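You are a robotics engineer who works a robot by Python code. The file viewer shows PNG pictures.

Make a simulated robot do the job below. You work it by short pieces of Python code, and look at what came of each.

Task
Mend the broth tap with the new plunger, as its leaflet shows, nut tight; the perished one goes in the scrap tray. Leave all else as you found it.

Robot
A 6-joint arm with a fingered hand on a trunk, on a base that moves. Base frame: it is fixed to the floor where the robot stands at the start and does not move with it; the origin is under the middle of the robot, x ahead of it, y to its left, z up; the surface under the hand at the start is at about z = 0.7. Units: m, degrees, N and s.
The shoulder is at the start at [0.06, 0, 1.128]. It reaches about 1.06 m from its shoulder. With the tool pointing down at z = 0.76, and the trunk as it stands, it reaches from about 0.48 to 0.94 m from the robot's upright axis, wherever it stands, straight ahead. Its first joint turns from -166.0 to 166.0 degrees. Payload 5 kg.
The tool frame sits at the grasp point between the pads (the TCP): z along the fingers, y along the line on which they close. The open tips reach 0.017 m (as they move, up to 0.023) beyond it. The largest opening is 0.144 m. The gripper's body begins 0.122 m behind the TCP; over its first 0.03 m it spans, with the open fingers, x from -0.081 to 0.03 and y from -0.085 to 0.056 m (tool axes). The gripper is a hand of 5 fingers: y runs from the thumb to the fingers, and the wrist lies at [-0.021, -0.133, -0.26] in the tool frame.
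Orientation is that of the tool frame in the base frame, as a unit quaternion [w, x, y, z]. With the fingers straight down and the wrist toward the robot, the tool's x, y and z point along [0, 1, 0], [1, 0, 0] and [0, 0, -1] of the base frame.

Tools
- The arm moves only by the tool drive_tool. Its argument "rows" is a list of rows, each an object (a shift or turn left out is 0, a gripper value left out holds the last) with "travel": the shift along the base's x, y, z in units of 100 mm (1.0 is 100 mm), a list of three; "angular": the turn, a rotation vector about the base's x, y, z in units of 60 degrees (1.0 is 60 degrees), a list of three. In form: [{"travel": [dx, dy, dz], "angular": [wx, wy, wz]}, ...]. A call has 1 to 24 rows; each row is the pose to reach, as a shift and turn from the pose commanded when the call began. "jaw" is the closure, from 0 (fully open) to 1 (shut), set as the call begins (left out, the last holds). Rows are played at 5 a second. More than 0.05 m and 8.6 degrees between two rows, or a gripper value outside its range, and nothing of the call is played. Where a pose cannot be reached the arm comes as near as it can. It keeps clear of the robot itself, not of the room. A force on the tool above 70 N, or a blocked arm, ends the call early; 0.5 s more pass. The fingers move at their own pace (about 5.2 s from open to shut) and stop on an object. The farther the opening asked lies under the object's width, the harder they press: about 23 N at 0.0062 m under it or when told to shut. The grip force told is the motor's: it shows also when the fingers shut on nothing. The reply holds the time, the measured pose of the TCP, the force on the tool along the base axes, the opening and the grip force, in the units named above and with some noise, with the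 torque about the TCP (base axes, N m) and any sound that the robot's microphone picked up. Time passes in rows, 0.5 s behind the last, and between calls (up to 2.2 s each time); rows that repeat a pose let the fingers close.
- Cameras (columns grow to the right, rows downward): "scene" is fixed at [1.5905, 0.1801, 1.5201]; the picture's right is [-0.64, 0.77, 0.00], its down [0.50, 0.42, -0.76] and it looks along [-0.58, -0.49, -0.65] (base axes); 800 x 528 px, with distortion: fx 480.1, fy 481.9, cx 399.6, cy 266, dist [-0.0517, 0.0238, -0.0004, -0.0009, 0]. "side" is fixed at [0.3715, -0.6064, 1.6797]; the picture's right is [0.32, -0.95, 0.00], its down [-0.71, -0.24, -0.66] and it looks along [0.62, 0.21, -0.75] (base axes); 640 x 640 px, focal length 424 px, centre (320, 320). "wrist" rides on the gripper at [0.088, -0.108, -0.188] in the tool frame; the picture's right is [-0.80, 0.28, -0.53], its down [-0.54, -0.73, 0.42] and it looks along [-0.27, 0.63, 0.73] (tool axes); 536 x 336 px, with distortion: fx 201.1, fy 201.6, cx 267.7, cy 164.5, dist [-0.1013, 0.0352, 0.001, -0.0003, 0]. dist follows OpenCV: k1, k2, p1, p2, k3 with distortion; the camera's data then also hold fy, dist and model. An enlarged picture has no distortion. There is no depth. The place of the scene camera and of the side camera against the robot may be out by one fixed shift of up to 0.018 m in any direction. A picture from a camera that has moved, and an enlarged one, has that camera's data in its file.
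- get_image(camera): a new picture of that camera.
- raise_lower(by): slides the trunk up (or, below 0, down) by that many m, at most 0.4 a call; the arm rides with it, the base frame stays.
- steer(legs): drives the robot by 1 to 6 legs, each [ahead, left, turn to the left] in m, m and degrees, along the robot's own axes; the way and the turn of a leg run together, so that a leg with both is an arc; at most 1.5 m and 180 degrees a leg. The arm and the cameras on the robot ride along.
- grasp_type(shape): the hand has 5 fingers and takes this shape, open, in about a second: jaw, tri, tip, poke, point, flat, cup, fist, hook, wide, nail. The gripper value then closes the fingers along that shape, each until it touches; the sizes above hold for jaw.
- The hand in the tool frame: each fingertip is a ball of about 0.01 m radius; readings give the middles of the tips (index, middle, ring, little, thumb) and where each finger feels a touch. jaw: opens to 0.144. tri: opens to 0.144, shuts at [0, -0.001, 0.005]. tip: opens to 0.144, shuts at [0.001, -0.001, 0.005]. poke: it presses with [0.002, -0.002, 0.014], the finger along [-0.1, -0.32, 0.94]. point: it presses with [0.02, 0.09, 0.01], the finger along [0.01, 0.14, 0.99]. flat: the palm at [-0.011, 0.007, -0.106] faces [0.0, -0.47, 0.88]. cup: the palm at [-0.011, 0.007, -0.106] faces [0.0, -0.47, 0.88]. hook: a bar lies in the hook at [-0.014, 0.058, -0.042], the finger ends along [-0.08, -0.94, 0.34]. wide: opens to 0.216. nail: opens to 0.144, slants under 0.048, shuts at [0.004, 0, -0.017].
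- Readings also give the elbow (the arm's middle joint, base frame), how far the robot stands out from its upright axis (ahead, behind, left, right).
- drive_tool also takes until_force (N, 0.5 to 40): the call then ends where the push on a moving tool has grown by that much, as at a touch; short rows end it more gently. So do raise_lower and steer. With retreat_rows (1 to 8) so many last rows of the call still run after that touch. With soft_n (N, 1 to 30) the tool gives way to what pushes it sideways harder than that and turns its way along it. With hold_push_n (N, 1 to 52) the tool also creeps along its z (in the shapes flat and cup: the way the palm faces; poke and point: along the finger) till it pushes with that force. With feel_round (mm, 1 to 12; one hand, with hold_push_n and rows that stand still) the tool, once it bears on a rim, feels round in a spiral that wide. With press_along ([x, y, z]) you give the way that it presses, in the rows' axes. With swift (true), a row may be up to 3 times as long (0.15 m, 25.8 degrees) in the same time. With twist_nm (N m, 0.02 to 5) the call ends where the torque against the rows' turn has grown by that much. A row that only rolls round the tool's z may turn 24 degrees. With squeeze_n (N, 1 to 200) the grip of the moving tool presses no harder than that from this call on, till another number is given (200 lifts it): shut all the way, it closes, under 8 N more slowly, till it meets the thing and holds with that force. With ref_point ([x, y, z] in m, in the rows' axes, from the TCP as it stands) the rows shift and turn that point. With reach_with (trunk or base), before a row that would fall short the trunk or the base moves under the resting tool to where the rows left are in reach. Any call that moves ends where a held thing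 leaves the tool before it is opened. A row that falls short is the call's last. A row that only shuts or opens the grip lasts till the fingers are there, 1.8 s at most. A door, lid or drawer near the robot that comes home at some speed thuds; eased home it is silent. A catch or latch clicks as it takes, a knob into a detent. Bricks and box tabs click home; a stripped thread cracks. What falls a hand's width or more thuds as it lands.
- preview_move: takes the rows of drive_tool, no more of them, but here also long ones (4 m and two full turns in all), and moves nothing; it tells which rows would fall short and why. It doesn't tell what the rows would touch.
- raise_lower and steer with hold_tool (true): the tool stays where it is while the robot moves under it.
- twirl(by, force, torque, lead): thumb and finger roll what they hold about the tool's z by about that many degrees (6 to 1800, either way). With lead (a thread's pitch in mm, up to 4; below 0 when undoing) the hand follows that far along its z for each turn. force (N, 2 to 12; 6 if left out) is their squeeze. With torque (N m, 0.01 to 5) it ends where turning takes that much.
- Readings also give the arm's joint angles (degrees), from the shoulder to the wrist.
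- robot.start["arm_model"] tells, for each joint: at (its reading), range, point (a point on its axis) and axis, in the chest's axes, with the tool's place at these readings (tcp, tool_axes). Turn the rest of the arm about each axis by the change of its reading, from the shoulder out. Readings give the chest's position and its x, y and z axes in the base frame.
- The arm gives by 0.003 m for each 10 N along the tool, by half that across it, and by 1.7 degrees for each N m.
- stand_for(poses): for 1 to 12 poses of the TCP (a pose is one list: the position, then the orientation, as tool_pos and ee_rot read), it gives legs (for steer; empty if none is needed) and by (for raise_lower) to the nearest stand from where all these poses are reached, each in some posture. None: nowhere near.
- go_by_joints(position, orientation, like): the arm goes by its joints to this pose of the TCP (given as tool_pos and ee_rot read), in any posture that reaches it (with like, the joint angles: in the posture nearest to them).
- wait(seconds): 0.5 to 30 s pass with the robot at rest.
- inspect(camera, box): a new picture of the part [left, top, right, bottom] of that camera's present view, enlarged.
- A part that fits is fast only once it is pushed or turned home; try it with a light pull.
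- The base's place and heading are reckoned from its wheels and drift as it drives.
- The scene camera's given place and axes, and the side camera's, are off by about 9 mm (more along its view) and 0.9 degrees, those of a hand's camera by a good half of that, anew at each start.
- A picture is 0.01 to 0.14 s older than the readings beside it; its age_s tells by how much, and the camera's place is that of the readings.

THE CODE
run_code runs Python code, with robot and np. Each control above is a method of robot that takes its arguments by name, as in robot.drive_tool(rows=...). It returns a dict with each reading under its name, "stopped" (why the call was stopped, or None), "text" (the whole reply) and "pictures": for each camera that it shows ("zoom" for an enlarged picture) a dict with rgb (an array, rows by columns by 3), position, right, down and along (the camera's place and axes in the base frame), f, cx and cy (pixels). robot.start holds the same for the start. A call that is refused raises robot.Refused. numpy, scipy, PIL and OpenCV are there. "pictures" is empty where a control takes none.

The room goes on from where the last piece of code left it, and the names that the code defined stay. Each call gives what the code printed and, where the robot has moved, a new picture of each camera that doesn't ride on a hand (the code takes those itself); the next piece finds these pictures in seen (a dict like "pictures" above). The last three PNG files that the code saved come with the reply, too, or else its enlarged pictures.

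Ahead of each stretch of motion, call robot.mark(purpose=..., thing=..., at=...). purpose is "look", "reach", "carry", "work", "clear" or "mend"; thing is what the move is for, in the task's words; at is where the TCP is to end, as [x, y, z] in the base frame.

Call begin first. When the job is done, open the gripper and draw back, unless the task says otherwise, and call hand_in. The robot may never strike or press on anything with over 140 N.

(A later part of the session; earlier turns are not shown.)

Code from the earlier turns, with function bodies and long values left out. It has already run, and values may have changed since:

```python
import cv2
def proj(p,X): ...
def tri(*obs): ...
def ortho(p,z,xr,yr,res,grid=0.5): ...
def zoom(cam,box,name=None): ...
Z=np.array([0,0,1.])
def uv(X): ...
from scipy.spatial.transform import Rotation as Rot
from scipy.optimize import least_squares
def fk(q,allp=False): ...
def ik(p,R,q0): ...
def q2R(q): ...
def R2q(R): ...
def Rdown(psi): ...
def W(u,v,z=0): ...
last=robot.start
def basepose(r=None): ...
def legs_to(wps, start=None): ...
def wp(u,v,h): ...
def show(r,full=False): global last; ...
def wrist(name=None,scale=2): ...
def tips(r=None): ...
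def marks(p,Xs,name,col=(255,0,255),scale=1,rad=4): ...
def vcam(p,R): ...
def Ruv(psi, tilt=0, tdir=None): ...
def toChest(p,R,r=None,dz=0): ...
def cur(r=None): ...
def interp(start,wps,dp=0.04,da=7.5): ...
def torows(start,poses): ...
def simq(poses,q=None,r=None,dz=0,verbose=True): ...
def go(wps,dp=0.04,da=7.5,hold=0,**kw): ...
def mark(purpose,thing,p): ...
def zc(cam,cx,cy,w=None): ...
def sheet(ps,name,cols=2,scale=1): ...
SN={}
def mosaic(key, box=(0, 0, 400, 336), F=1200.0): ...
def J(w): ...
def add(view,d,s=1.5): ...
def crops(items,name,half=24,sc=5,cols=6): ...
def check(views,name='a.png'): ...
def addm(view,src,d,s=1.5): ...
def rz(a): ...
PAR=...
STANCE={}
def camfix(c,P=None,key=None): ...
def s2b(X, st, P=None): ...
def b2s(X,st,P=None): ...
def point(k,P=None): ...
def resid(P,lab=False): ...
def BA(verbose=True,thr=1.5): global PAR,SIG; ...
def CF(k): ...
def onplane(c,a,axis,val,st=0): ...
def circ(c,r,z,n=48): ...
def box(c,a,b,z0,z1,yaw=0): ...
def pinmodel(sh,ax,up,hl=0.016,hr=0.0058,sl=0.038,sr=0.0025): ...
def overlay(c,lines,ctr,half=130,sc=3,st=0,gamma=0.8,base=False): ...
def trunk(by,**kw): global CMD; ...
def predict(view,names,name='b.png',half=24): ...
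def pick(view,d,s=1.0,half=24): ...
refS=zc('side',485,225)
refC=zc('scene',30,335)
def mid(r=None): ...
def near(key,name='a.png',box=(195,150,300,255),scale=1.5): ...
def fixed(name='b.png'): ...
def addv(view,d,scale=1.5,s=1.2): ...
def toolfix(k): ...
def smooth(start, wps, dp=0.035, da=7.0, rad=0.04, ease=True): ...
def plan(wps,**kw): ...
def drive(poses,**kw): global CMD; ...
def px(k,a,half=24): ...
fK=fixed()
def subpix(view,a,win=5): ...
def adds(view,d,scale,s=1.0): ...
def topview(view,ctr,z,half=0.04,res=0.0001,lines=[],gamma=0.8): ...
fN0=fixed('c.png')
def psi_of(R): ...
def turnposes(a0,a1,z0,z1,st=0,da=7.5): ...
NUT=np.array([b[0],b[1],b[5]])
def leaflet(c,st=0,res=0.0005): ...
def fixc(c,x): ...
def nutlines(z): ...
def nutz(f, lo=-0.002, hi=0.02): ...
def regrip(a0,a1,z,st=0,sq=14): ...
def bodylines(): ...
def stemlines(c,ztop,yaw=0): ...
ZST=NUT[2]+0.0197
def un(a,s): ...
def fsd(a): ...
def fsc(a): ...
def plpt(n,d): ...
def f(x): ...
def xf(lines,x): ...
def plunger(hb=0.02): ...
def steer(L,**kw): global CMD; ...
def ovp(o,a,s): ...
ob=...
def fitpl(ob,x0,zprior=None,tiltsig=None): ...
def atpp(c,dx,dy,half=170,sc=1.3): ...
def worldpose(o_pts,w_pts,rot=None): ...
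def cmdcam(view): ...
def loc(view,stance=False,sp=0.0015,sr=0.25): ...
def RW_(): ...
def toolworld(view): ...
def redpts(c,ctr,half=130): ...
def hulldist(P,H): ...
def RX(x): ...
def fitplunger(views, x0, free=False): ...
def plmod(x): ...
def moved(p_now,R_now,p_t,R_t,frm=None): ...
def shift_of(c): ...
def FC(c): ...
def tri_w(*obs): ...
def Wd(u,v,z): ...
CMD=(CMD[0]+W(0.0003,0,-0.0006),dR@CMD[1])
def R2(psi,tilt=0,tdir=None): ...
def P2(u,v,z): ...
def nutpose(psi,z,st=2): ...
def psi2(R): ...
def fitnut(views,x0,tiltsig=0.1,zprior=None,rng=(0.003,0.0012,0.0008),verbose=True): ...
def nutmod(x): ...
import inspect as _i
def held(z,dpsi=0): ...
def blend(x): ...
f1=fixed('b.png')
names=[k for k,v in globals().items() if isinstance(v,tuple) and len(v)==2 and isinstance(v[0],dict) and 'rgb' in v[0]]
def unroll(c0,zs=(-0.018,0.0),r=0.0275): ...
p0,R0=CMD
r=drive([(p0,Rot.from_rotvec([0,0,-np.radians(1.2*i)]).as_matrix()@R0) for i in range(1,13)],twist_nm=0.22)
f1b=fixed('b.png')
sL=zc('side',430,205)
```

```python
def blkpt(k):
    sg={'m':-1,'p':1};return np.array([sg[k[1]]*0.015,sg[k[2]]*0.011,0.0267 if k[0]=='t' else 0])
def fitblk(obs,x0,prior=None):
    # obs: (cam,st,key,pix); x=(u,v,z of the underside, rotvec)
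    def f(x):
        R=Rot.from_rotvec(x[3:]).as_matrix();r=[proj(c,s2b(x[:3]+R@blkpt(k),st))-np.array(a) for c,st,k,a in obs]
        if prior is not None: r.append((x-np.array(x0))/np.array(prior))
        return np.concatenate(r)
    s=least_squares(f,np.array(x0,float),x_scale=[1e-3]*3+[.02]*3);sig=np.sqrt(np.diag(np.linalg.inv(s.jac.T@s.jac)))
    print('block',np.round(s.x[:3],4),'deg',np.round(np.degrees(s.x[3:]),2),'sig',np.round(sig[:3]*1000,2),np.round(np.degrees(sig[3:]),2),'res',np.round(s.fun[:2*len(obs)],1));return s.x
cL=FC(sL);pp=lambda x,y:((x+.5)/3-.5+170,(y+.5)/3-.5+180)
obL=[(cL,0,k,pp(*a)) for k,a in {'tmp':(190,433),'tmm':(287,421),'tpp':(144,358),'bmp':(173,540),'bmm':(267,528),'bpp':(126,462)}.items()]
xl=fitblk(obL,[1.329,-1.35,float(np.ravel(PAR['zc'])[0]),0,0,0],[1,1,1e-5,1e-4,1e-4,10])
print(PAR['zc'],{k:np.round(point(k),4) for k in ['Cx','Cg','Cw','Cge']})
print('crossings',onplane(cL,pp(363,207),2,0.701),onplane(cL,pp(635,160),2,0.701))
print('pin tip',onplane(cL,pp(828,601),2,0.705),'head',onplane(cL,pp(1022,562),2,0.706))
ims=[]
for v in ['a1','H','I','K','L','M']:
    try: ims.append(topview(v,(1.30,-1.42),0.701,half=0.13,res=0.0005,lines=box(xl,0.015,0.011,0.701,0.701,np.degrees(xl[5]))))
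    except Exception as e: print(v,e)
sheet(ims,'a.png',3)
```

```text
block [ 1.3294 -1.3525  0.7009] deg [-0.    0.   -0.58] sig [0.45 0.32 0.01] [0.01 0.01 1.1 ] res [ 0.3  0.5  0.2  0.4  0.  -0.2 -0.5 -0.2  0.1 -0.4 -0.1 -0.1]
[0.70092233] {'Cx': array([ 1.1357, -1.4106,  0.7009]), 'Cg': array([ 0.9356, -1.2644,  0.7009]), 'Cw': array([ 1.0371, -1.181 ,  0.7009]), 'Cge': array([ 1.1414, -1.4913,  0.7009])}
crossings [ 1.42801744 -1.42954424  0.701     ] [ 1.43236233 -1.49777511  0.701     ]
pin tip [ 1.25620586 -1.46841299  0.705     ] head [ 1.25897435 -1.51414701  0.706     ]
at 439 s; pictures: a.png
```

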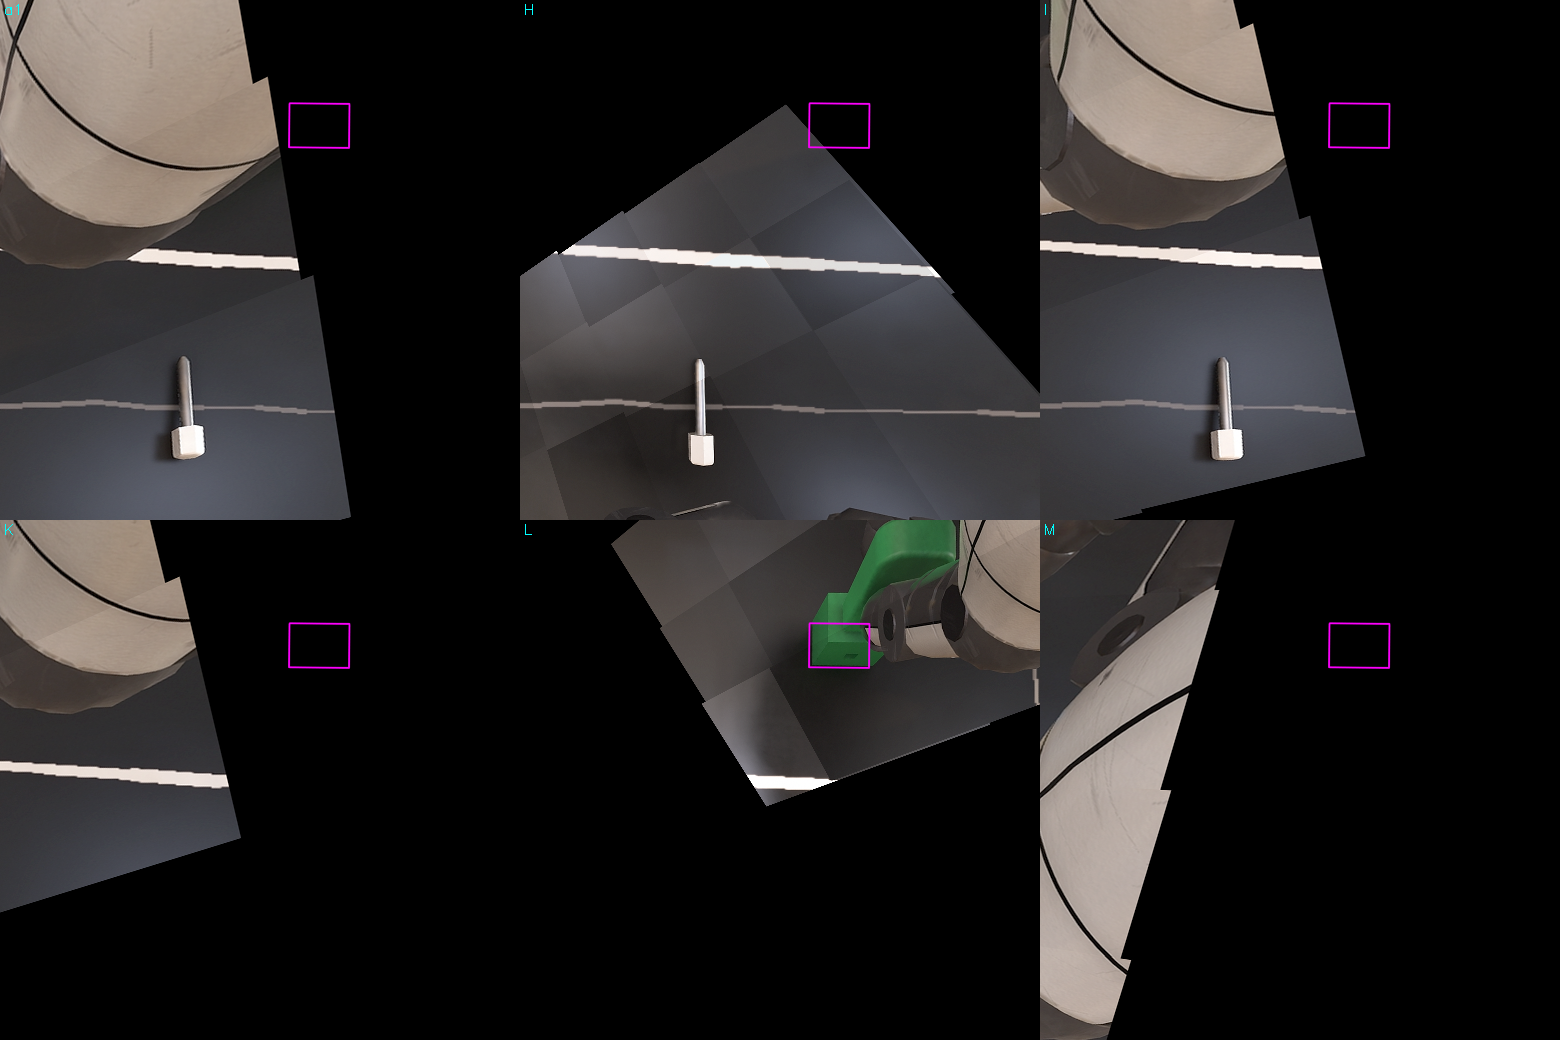

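```python
LV=np.array([1.3308,-1.3515])
up=nutpose(62,0.893)
mark('clear','nut',up[0])
drive([CMD]*2+smooth(CMD,[up],dp=0.025),jaw=J(0.066))
RL=R2(90,3.5)
g=(P2(LV[0],LV[1],0.7642),RL)
ps=plan([(P2(1.06,-1.415,0.905),R2(68,1)),(P2(LV[0]-0.03,LV[1],0.83),RL),(P2(LV[0],LV[1],0.772),RL)],dp=0.035,rad=0.05)
mark('reach','lever',g[0])
drive(ps,jaw=J(0.040))
f5=fixed('b.png');x5=fitnut([(FC(c),0) for c in f5],np.r_[NUT,0,0]);print(nutz(f5))
near('c1','a.png',box=(185,150,300,275),scale=1.0);STANCE['c1']=2;cmdcam('c1');print(last['fingertips'])
sL2=zc('side',425,195);sheet([cv2.resize(sL2['rgb'][150:470,140:500],None,fx=2.5,fy=2.5,interpolation=cv2.INTER_CUBIC)],'c.png',1)
```

```text
t: 441.1 | tool_pos: [1.6153, -0.732, 0.892] | contact_force: [0.2, 0.2, 0.2] | torque: [0.02, 0.03, 0.03] | width: 0.0652 | grip_force: 0.0 | joint angles: [72.4, 22.7, 0.0, 90.4, -54.4, 57.4, 58.2] | joints allow a turn about the tool's z of: [80.0, -40.0]
  err uv [ 0.8  0.4 -1. ] 1.09 uv [ 1.0228 -1.4488  0.892 ]
13 rows; max dq [ 4.  3.  0.  3. 12.  6. 17.] end [112.  37.   0.  87.  29.  22. -52.] min|j6| 22.0 err 0.0
t: 444.5 | tool_pos: [1.8519, -0.4874, 0.7731] | contact_force: [-0.1, -0.1, -0.7] | torque: [0.02, 0.02, -0.01] | width: 0.0408 | grip_force: 0.1 | joint angles: [112.3, 36.9, 0.0, 87.9, 28.7, 21.7, -50.4] | joints allow a turn about the tool's z of: [0.0, -80.0]
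  err uv [-0.1  0.5  1.1] 0.99 uv [ 1.3506 -1.3575  0.7731]
nut top [ 0.9981 -1.4307  0.8475] rel axis mm [-0.58  0.05 -0.04] tilt [-0.38  0.32] [211, 176]
[np.float64(-0.35), np.float64(0.15)]
[[-0.0005, 0.0296, 0.0059], [-0.0123, -0.0053, -0.067], [-0.0367, -0.0096, -0.0785], [-0.0523, -0.0108, -0.0872], [-0.0003, -0.0307, 0.0043]]
at 445 s; pictures: scene, side, b.png, a.png, c.png
```

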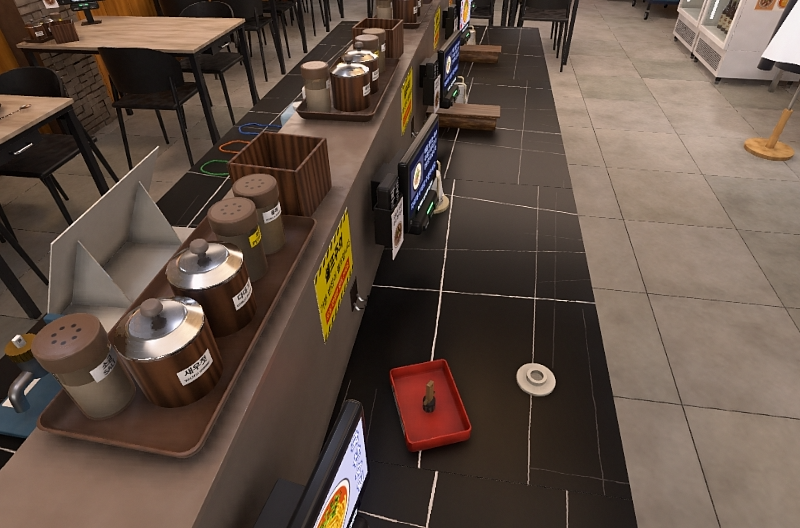

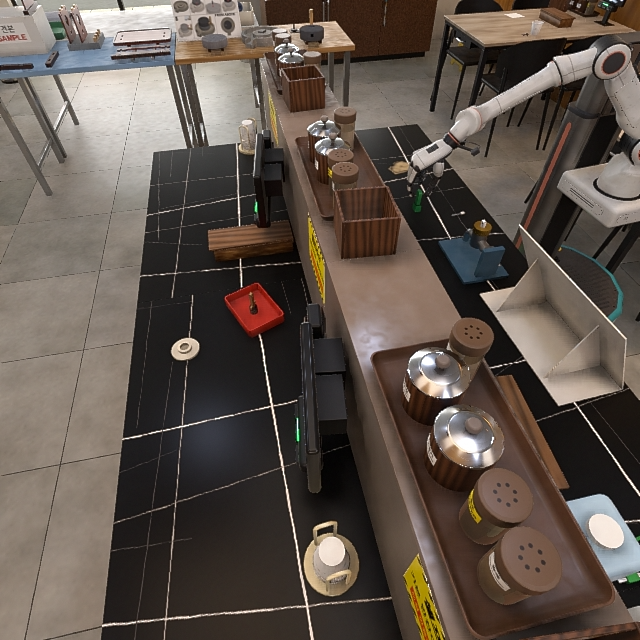

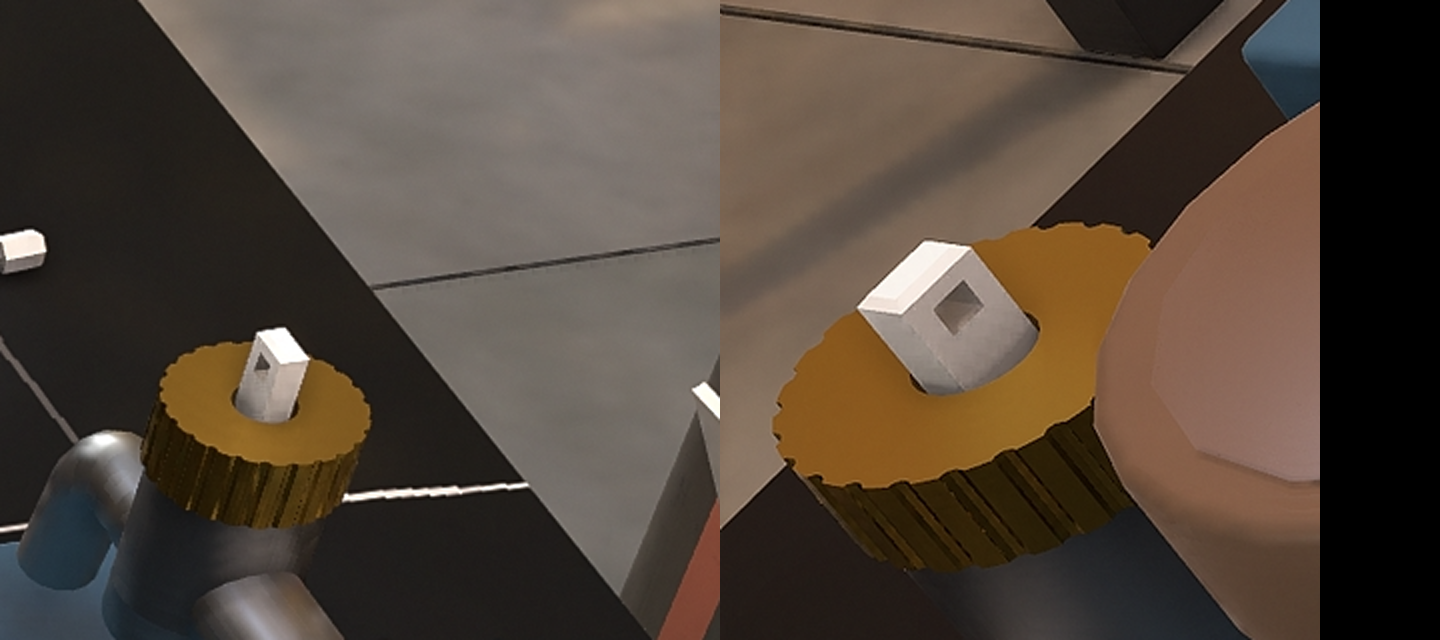

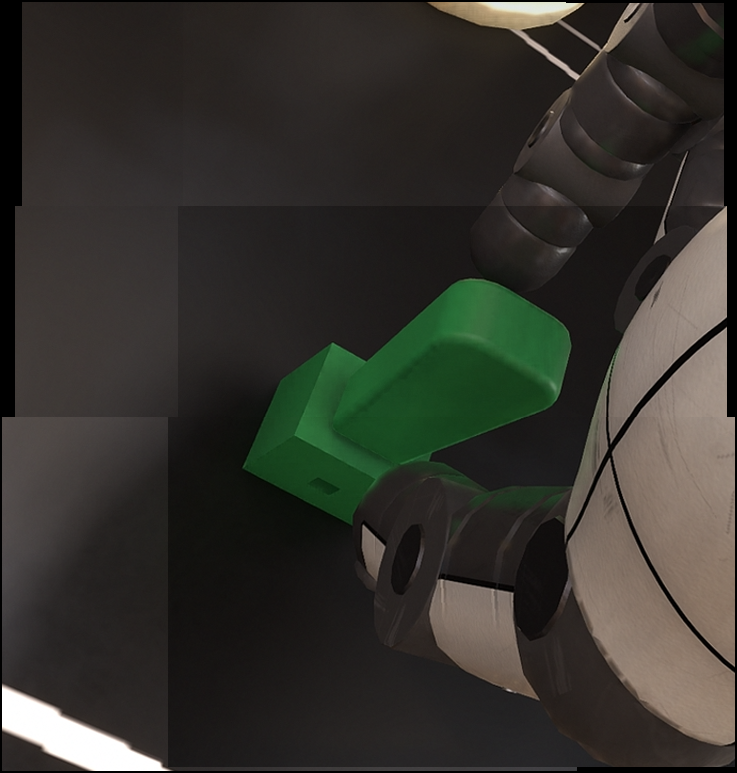

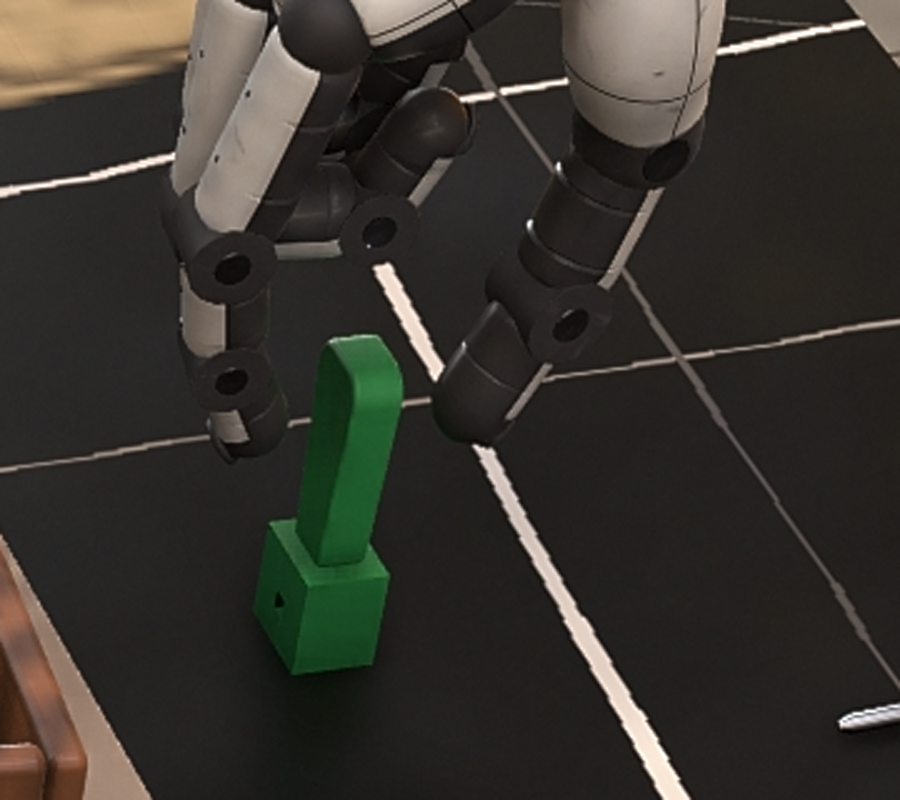

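```python
PAR['v_c1']=np.zeros(6);cw=CF('c1')
obW=[(cw,2,k,a) for k,a in {'tmm':(294,435),'bmm':(243,467),'tmp':(332,343),'bmp':(281,382)}.items()]
xlw=fitblk(obW,xl,[1,1,1e-5,1e-4,1e-4,10])
xl2=fitblk(obW+obL,xl,[1,1,1e-2,1e-4,1e-4,10])
def blklines(x):
    R=Rot.from_rotvec(x[3:]).as_matrix();L=box([0,0],0.015,0.011,0,0.0267)
    for s in(-1,1): L.append(np.array([[a*0.00325,s*0.011,0.011+b*0.00325] for a,b in((-1,-1),(1,-1),(1,1),(-1,1),(-1,-1))]))
    L.append(np.array([[0,0,0.0267],[0,0,0.0794]]))
    return [l@R.T+x[:3] for l in L]
T_=np.array([b2s(CMD[0]+CMD[1]@np.array(t),2) for t in last['fingertips']]);print(T_[[0,4]])
sheet([overlay(cw,blklines(xlw)+[circ(t,0.01,t[2]) for t in T_[[0,4]]],xlw[:3]+0.04*Z,220,1.6,2),overlay(FC(sL2),blklines(xl)+[circ(t,0.01,t[2]) for t in T_[[0,4]]],xlw[:3]+0.04*Z,110,3.2,0)],'a.png')
```

```text
block [ 1.3302 -1.3503  0.7009] deg [-0.  -0.   0.4] sig [0.11 0.19 0.01] [0.01 0.01 0.58] res [ 0.   0.3 -0.6  0.8  0.5  0.5  0.1 -1.6]
block [ 1.3296 -1.3512  0.7021] deg [-0.   0.  -0.2] sig [0.14 0.17 0.28] [0.01 0.01 0.51] res [-1.5  0.6 -2.3  1.2  0.2  0.7 -0.5 -1.2 -1.4 -1.  -1.5 -1.3 -1.9 -1.7 -2.1 -1.7 -1.7 -2.  -2.1 -1.5]
[[ 1.3313     -1.32159502  0.76791804]
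 [ 1.3311     -1.38188023  0.76583383]]
at 445 s; pictures: a.png
```

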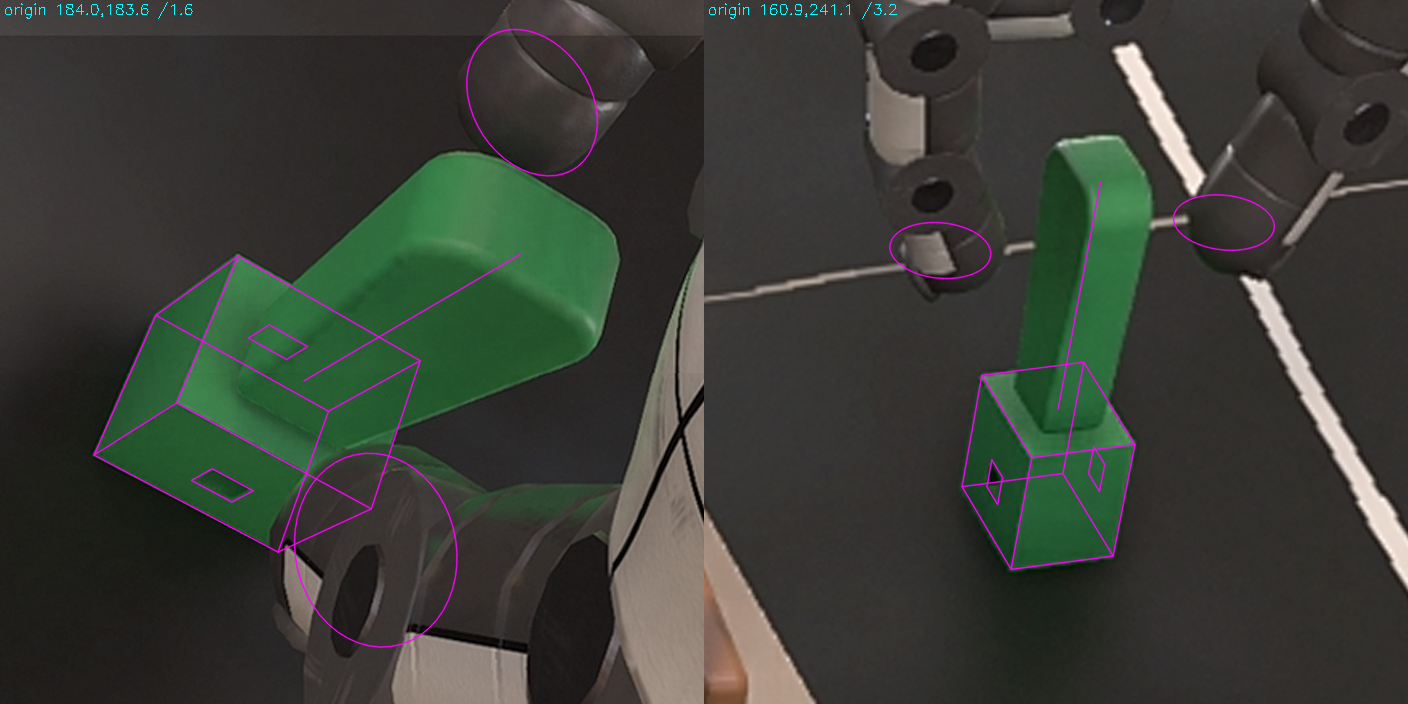

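```python
g=(P2(1.3298,-1.3505,0.7642),RL)
drive(interp(CMD,[g],dp=0.005)+[g]*6,jaw=1.0,squeeze_n=10.5)
print(last['fingertips'])
near('c2','a.png',box=(185,150,300,275),scale=1.5);STANCE['c2']=2;cmdcam('c2');PAR['v_c2']=np.zeros(6)
sL2=zc('side',425,195)
sheet([overlay(CF('c2'),blklines(xlw),xlw[:3]+0.04*Z,220,1.6,2),overlay(FC(sL2),blklines(xl),xlw[:3]+0.04*Z,110,3.2,0)],'b.png')
```

```text
t: 446.6 | tool_pos: [1.8504, -0.4891, 0.7628] | contact_force: [-0.1, 0.1, 1.0] | mean force: [0.11, -0.11, 0.07] | torque: [-0.02, -0.02, 0.02] | width: 0.0109 | grip_force: 10.8 | touch: [[0.001, 0.0041, 0.0053], -, -, -, [0.0012, -0.0105, 0.0039]] | joint angles: [112.1, 37.6, 0.0, 88.1, 30.3, 20.8, -51.6] | joints allow a turn about the tool's z of: [0.0, -80.0]
  err uv [-1.2 -1.1 -1.4] 1.07 uv [ 1.3485 -1.3582  0.7628]
[[0.0018, 0.0107, 0.0051], [-0.0132, -0.0062, -0.0736], [-0.0348, -0.0101, -0.0853], [-0.051, -0.0106, -0.093], [0.0008, -0.019, 0.0036]]
at 447 s; pictures: scene, side, a.png, b.png
```

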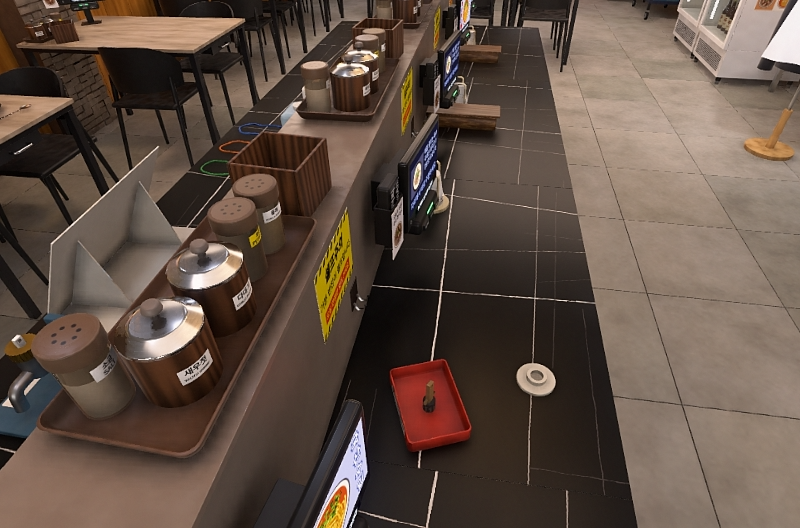

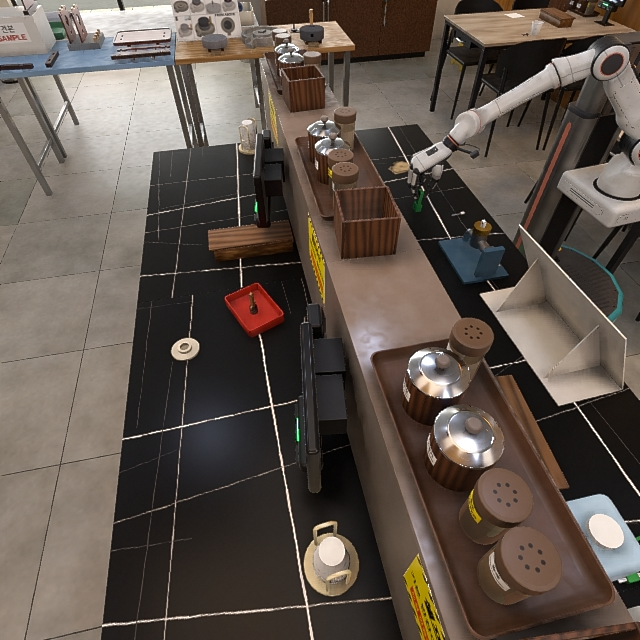

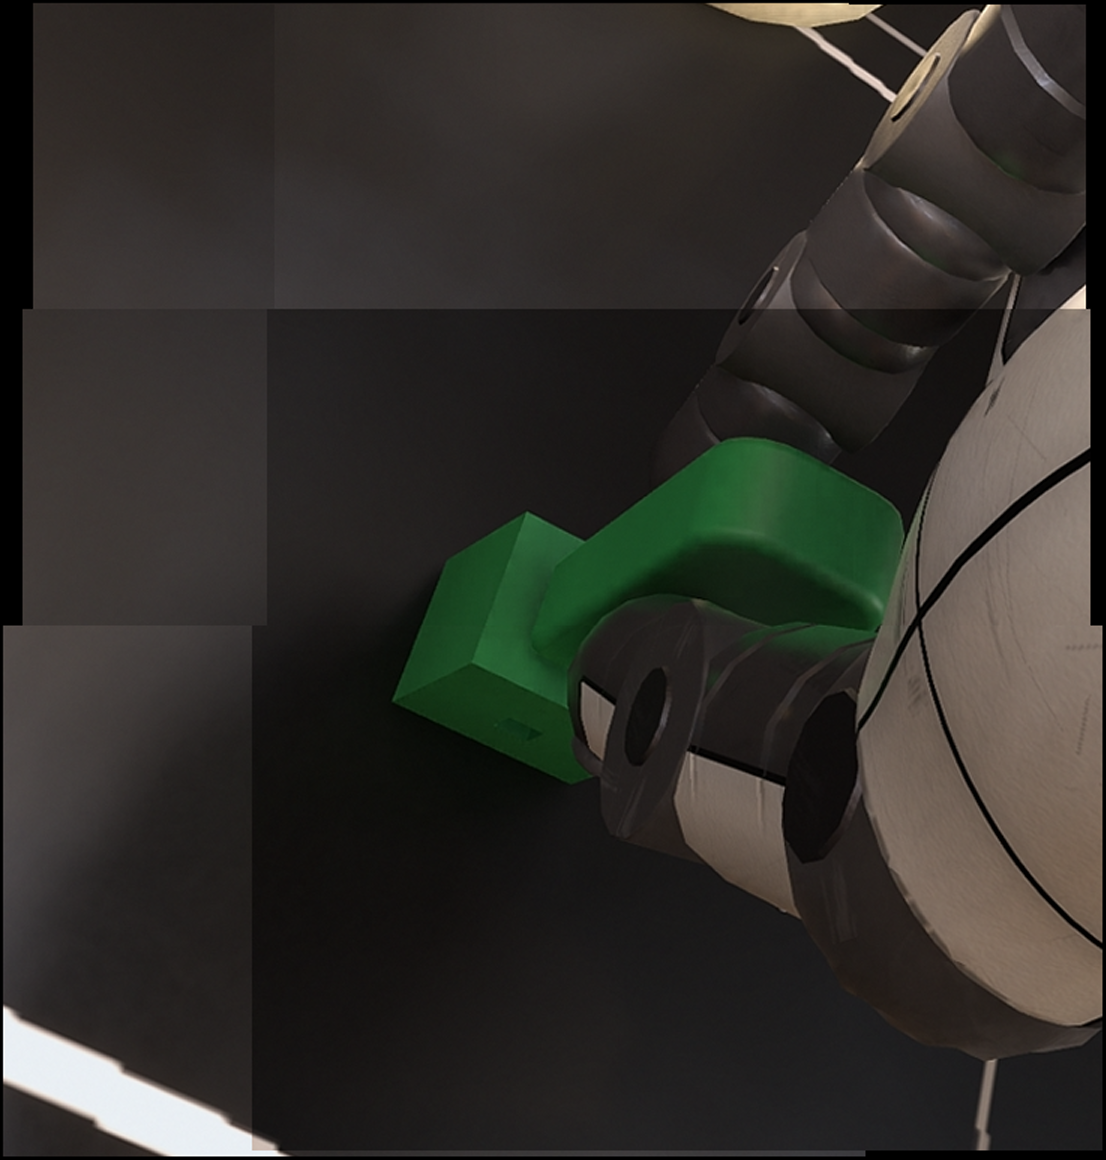

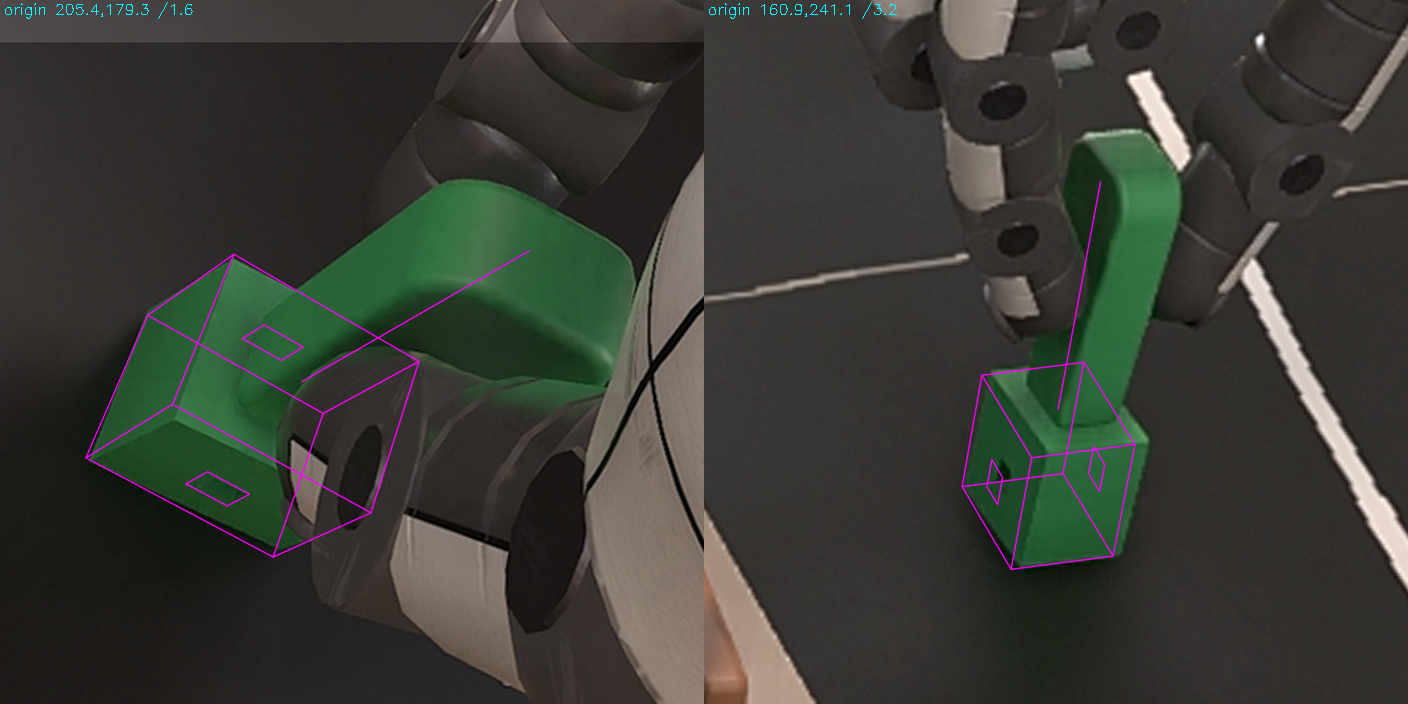

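```python
q=lambda x,y,s=1.5:((x+.5)/s-.5,(y+.5)/s-.5)
obW=[(CF('c2'),2,k,q(*a)) for k,a in {'tmm':(472,662),'bmm':(392,700),'tmp':(527,512),'bmp':(447,561),'bpm':(572,785)}.items()]
xh=fitblk(obW,xlw+[0,0,0.001,0.06,0,0],[1,1,0.001,0.05,0.05,0.1])
hov=moved(xh[:3],Rot.from_rotvec(xh[3:]).as_matrix(),np.array([NUT[0],NUT[1],0.875]),np.eye(3))
print(b2s(hov[0],2),psi2(hov[1]),RW_().T@hov[1][:,2])
ps=plan([(CMD[0]+Wd(0,0,0.06),CMD[1]),(hov[0]+Wd(0.07,0.015,0.018),hov[1]),(hov[0]+Wd(0,0,0.012),hov[1]),hov],dp=0.028,rad=0.05)
assert abs(np.degrees(xh[3:])).max()<9
mark('carry','lever',hov[0]-0.0275*Z)
drive(ps)
f6=fixed('b.png');near('c3','a.png',box=(185,140,300,290),scale=1.5);STANCE['c3']=2;print(last['fingertips'])
```

```text
block [ 1.33   -1.35    0.7025] deg [3.09 0.46 3.27] sig [0.3  0.39 0.82] [0.4  0.37 0.38] res [-0.  -0.5  0.4  0.5 -0.2  0.5  0.3 -0.1 -0.6 -0.4]
[ 0.99807193 -1.4279019   0.93665945] 86.74666540819214 [ 0.01001192  0.00686317 -0.99992633]
18 rows; max dq [3. 3. 0. 2. 5. 3. 6.] end [ 78.  17.   0.  92. -33.  44.  23.] min|j6| 23.0 err 0.0
t: 451.4 | tool_pos: [1.6151, -0.7295, 0.9359] | contact_force: [-0.4, 0.2, -1.2] | torque: [-0.02, -0.03, 0.02] | width: 0.008 | grip_force: 10.3 | touch: [[0.0021, 0.0039, 0.0054], -, -, -, [0.0014, -0.0103, 0.0034]] | joint angles: [77.6, 16.6, 0.0, 92.7, -33.5, 43.4, 24.2] | joints allow a turn about the tool's z of: [90.0, -120.0]
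  err uv [ 2.8  0.2 -0.8] 0.83 uv [ 1.0239 -1.4465  0.9359]
[[0.0022, 0.0105, 0.0072], [-0.0126, -0.0029, -0.0841], [-0.0353, -0.0056, -0.0933], [-0.0522, -0.007, -0.1005], [0.0017, -0.0177, 0.0043]]
at 451 s; pictures: scene, side, b.png, a.png
```

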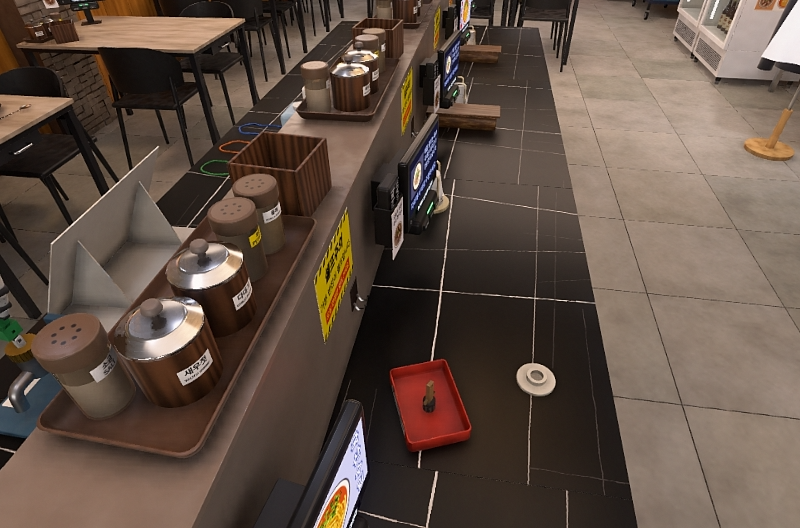

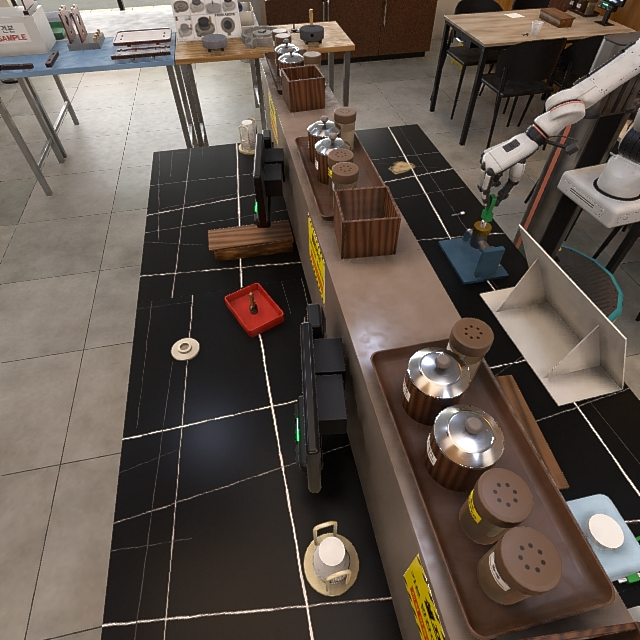

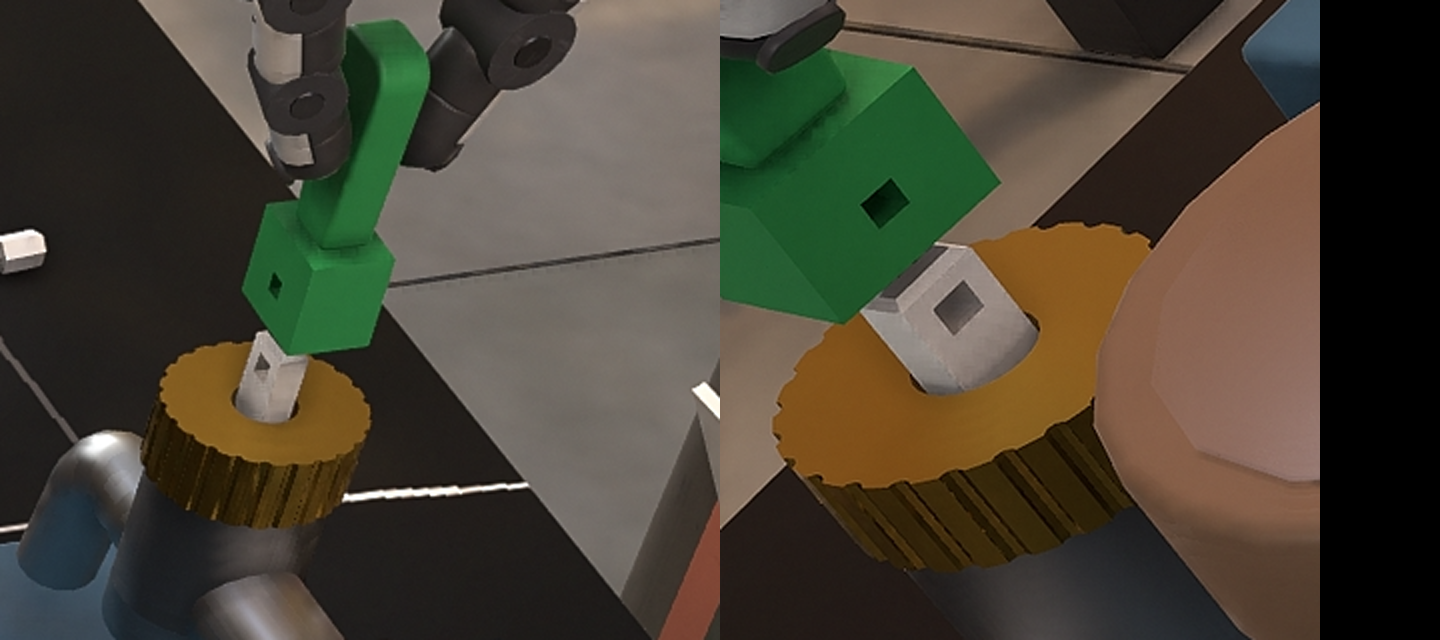

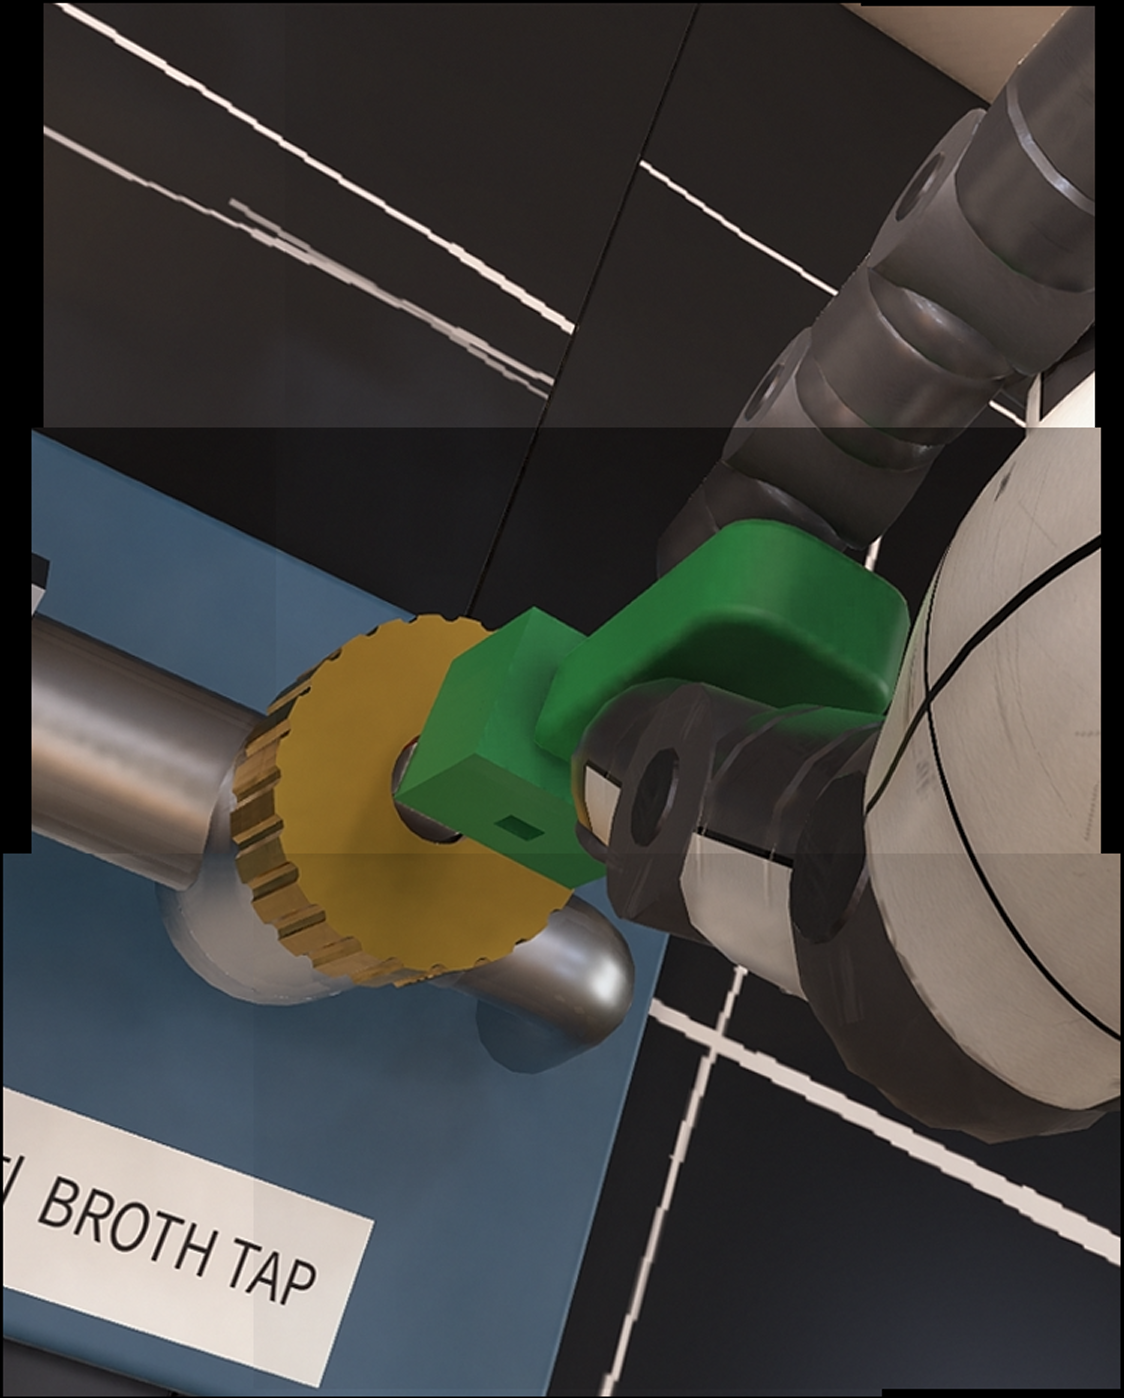

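```python
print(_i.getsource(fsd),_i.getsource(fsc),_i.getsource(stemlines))
cs,cc=FC(f6[0]),FC(f6[1])
ob=[(cs,0,k,fsd(*a)) for k,a in {'tpp':(267,203),'tmp':(315,269),'tmm':(395,256),'bpp':(243,287),'bmp':(286,355),'bmm':(366,344)}.items()]+[(cc,0,k,fsc(*a)) for k,a in {'tmp':(914,67),'bmp':(1001,183),'bpp':(845,323),'tpp':(752,209)}.items()]
x6=fitblk(ob,np.r_[NUT[:2],0.875,0,0,0])
adds('c3',{'L3':(319,1387),'L2':(374,1221),'Cx':(716,1045)},1.5);loc('c3')
obW=[(CF('c3'),2,k,q(*a)) for k,a in {'tmm':(474,752),'bmm':(394,795),'tmp':(534,606),'bmp':(452,661),'bpm':(572,888)}.items()]
x6b=fitblk(ob+obW,x6)
fitnut([(CF('c3'),2)],x5,zprior=(x5[2],0.0002))
sheet([overlay(cs,blklines(x6b)+stemlines(),NUT+0.025*Z,70,4.5,0),overlay(cc,blklines(x6b)+stemlines(),NUT+0.025*Z,105,3,0)],'a.png')
```

```text
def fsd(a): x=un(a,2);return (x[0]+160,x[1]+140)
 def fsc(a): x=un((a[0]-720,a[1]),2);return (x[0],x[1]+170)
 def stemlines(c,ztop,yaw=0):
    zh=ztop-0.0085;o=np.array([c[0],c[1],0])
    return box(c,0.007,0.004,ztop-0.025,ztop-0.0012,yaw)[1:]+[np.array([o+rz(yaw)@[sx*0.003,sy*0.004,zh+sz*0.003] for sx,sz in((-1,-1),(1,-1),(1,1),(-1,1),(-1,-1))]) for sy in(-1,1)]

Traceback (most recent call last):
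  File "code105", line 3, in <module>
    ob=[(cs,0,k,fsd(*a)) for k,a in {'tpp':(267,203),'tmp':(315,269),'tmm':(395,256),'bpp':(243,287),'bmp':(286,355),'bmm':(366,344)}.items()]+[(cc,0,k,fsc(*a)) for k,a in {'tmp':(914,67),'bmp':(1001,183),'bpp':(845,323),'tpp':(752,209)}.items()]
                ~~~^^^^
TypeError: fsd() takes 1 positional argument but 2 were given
at 451 s; pictures: none, as the robot has not moved
```

```python
ob=[(cs,0,k,fsd(a)) for k,a in {'tpp':(267,203),'tmp':(315,269),'tmm':(395,256),'bpp':(243,287),'bmp':(286,355),'bmm':(366,344)}.items()]+[(cc,0,k,fsc(a)) for k,a in {'tmp':(914,67),'bmp':(1001,183),'bpp':(845,323),'tpp':(752,209)}.items()]
x6=fitblk(ob,np.r_[NUT[:2],0.875,0,0,0])
print({k:np.round(point(k),4) for k in('L2','L3')})
adds('c3',{'L3':(319,1387),'L2':(374,1221),'Cx':(716,1045)},1.5);loc('c3')
obW=[(CF('c3'),2,k,q(*a)) for k,a in {'tmm':(474,752),'bmm':(394,795),'tmp':(534,606),'bmp':(452,661),'bpm':(572,888)}.items()]
x6b=fitblk(ob+obW,x6)
fitnut([(CF('c3'),2)],x5,zprior=(x5[2],0.0002))
SL=stemlines(NUT,ZST)
sheet([overlay(cs,blklines(x6b)+SL,NUT+0.025*Z,70,4.5,0),overlay(cc,blklines(x6b)+SL,NUT+0.025*Z,105,3,0),overlay(FC(f5[0]),SL,NUT+0.012*Z,35,9,0),overlay(FC(f5[1]),SL,NUT+0.012*Z,52.5,6,0)],'a.png')
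```

```text
block [ 0.9987 -1.434   0.8743] deg [-1.71  0.15 -2.73] sig [0.24 0.23 0.2 ] [0.55 0.46 0.63] res [-0.8  0.3 -1.1  0.4 -0.5  1.4 -1.2  0.8  0.4  0.1  0.4  0.1 -0.5 -0.5 -0.5 -0.8 -0.6  0.3 -0.4 -0.5]
{'L2': array([ 1.0588, -1.4739,  0.7174]), 'L3': array([ 1.0587, -1.5039,  0.7174])}
far L3 (212.5, 924.5) (np.float64(212.0310821533203), np.float64(929.1451416015625))
c3 true-cmd uv mm [-0.53 -2.14 -0.02] +- [0.91 0.94 1.32] deg [-0.15  0.01 -0.24] res [-1.   0.1  0.7 -0.1  0.4  0.3]
block [ 0.9981 -1.4344  0.8738] deg [-1.7  -0.09 -3.08] sig [0.11 0.12 0.13] [0.32 0.26 0.26] res [ 0.6  1.4 -0.2  1.8  0.6  3.   0.   1.8  1.3  1.3  1.4  1.6  1.  -1.1  0.6 -1.1 -0.1 -0.5  0.5 -1.6  1.5 -0.2  1.3  0.7  1.4  1.6  2.5 -0.4 -0.4  0.9]
nut top [ 0.9973 -1.4312  0.8476] rel axis mm [-1.4  -0.37  0.01] tilt [ 1.   -1.19] [147]
at 451 s; pictures: a.png
```

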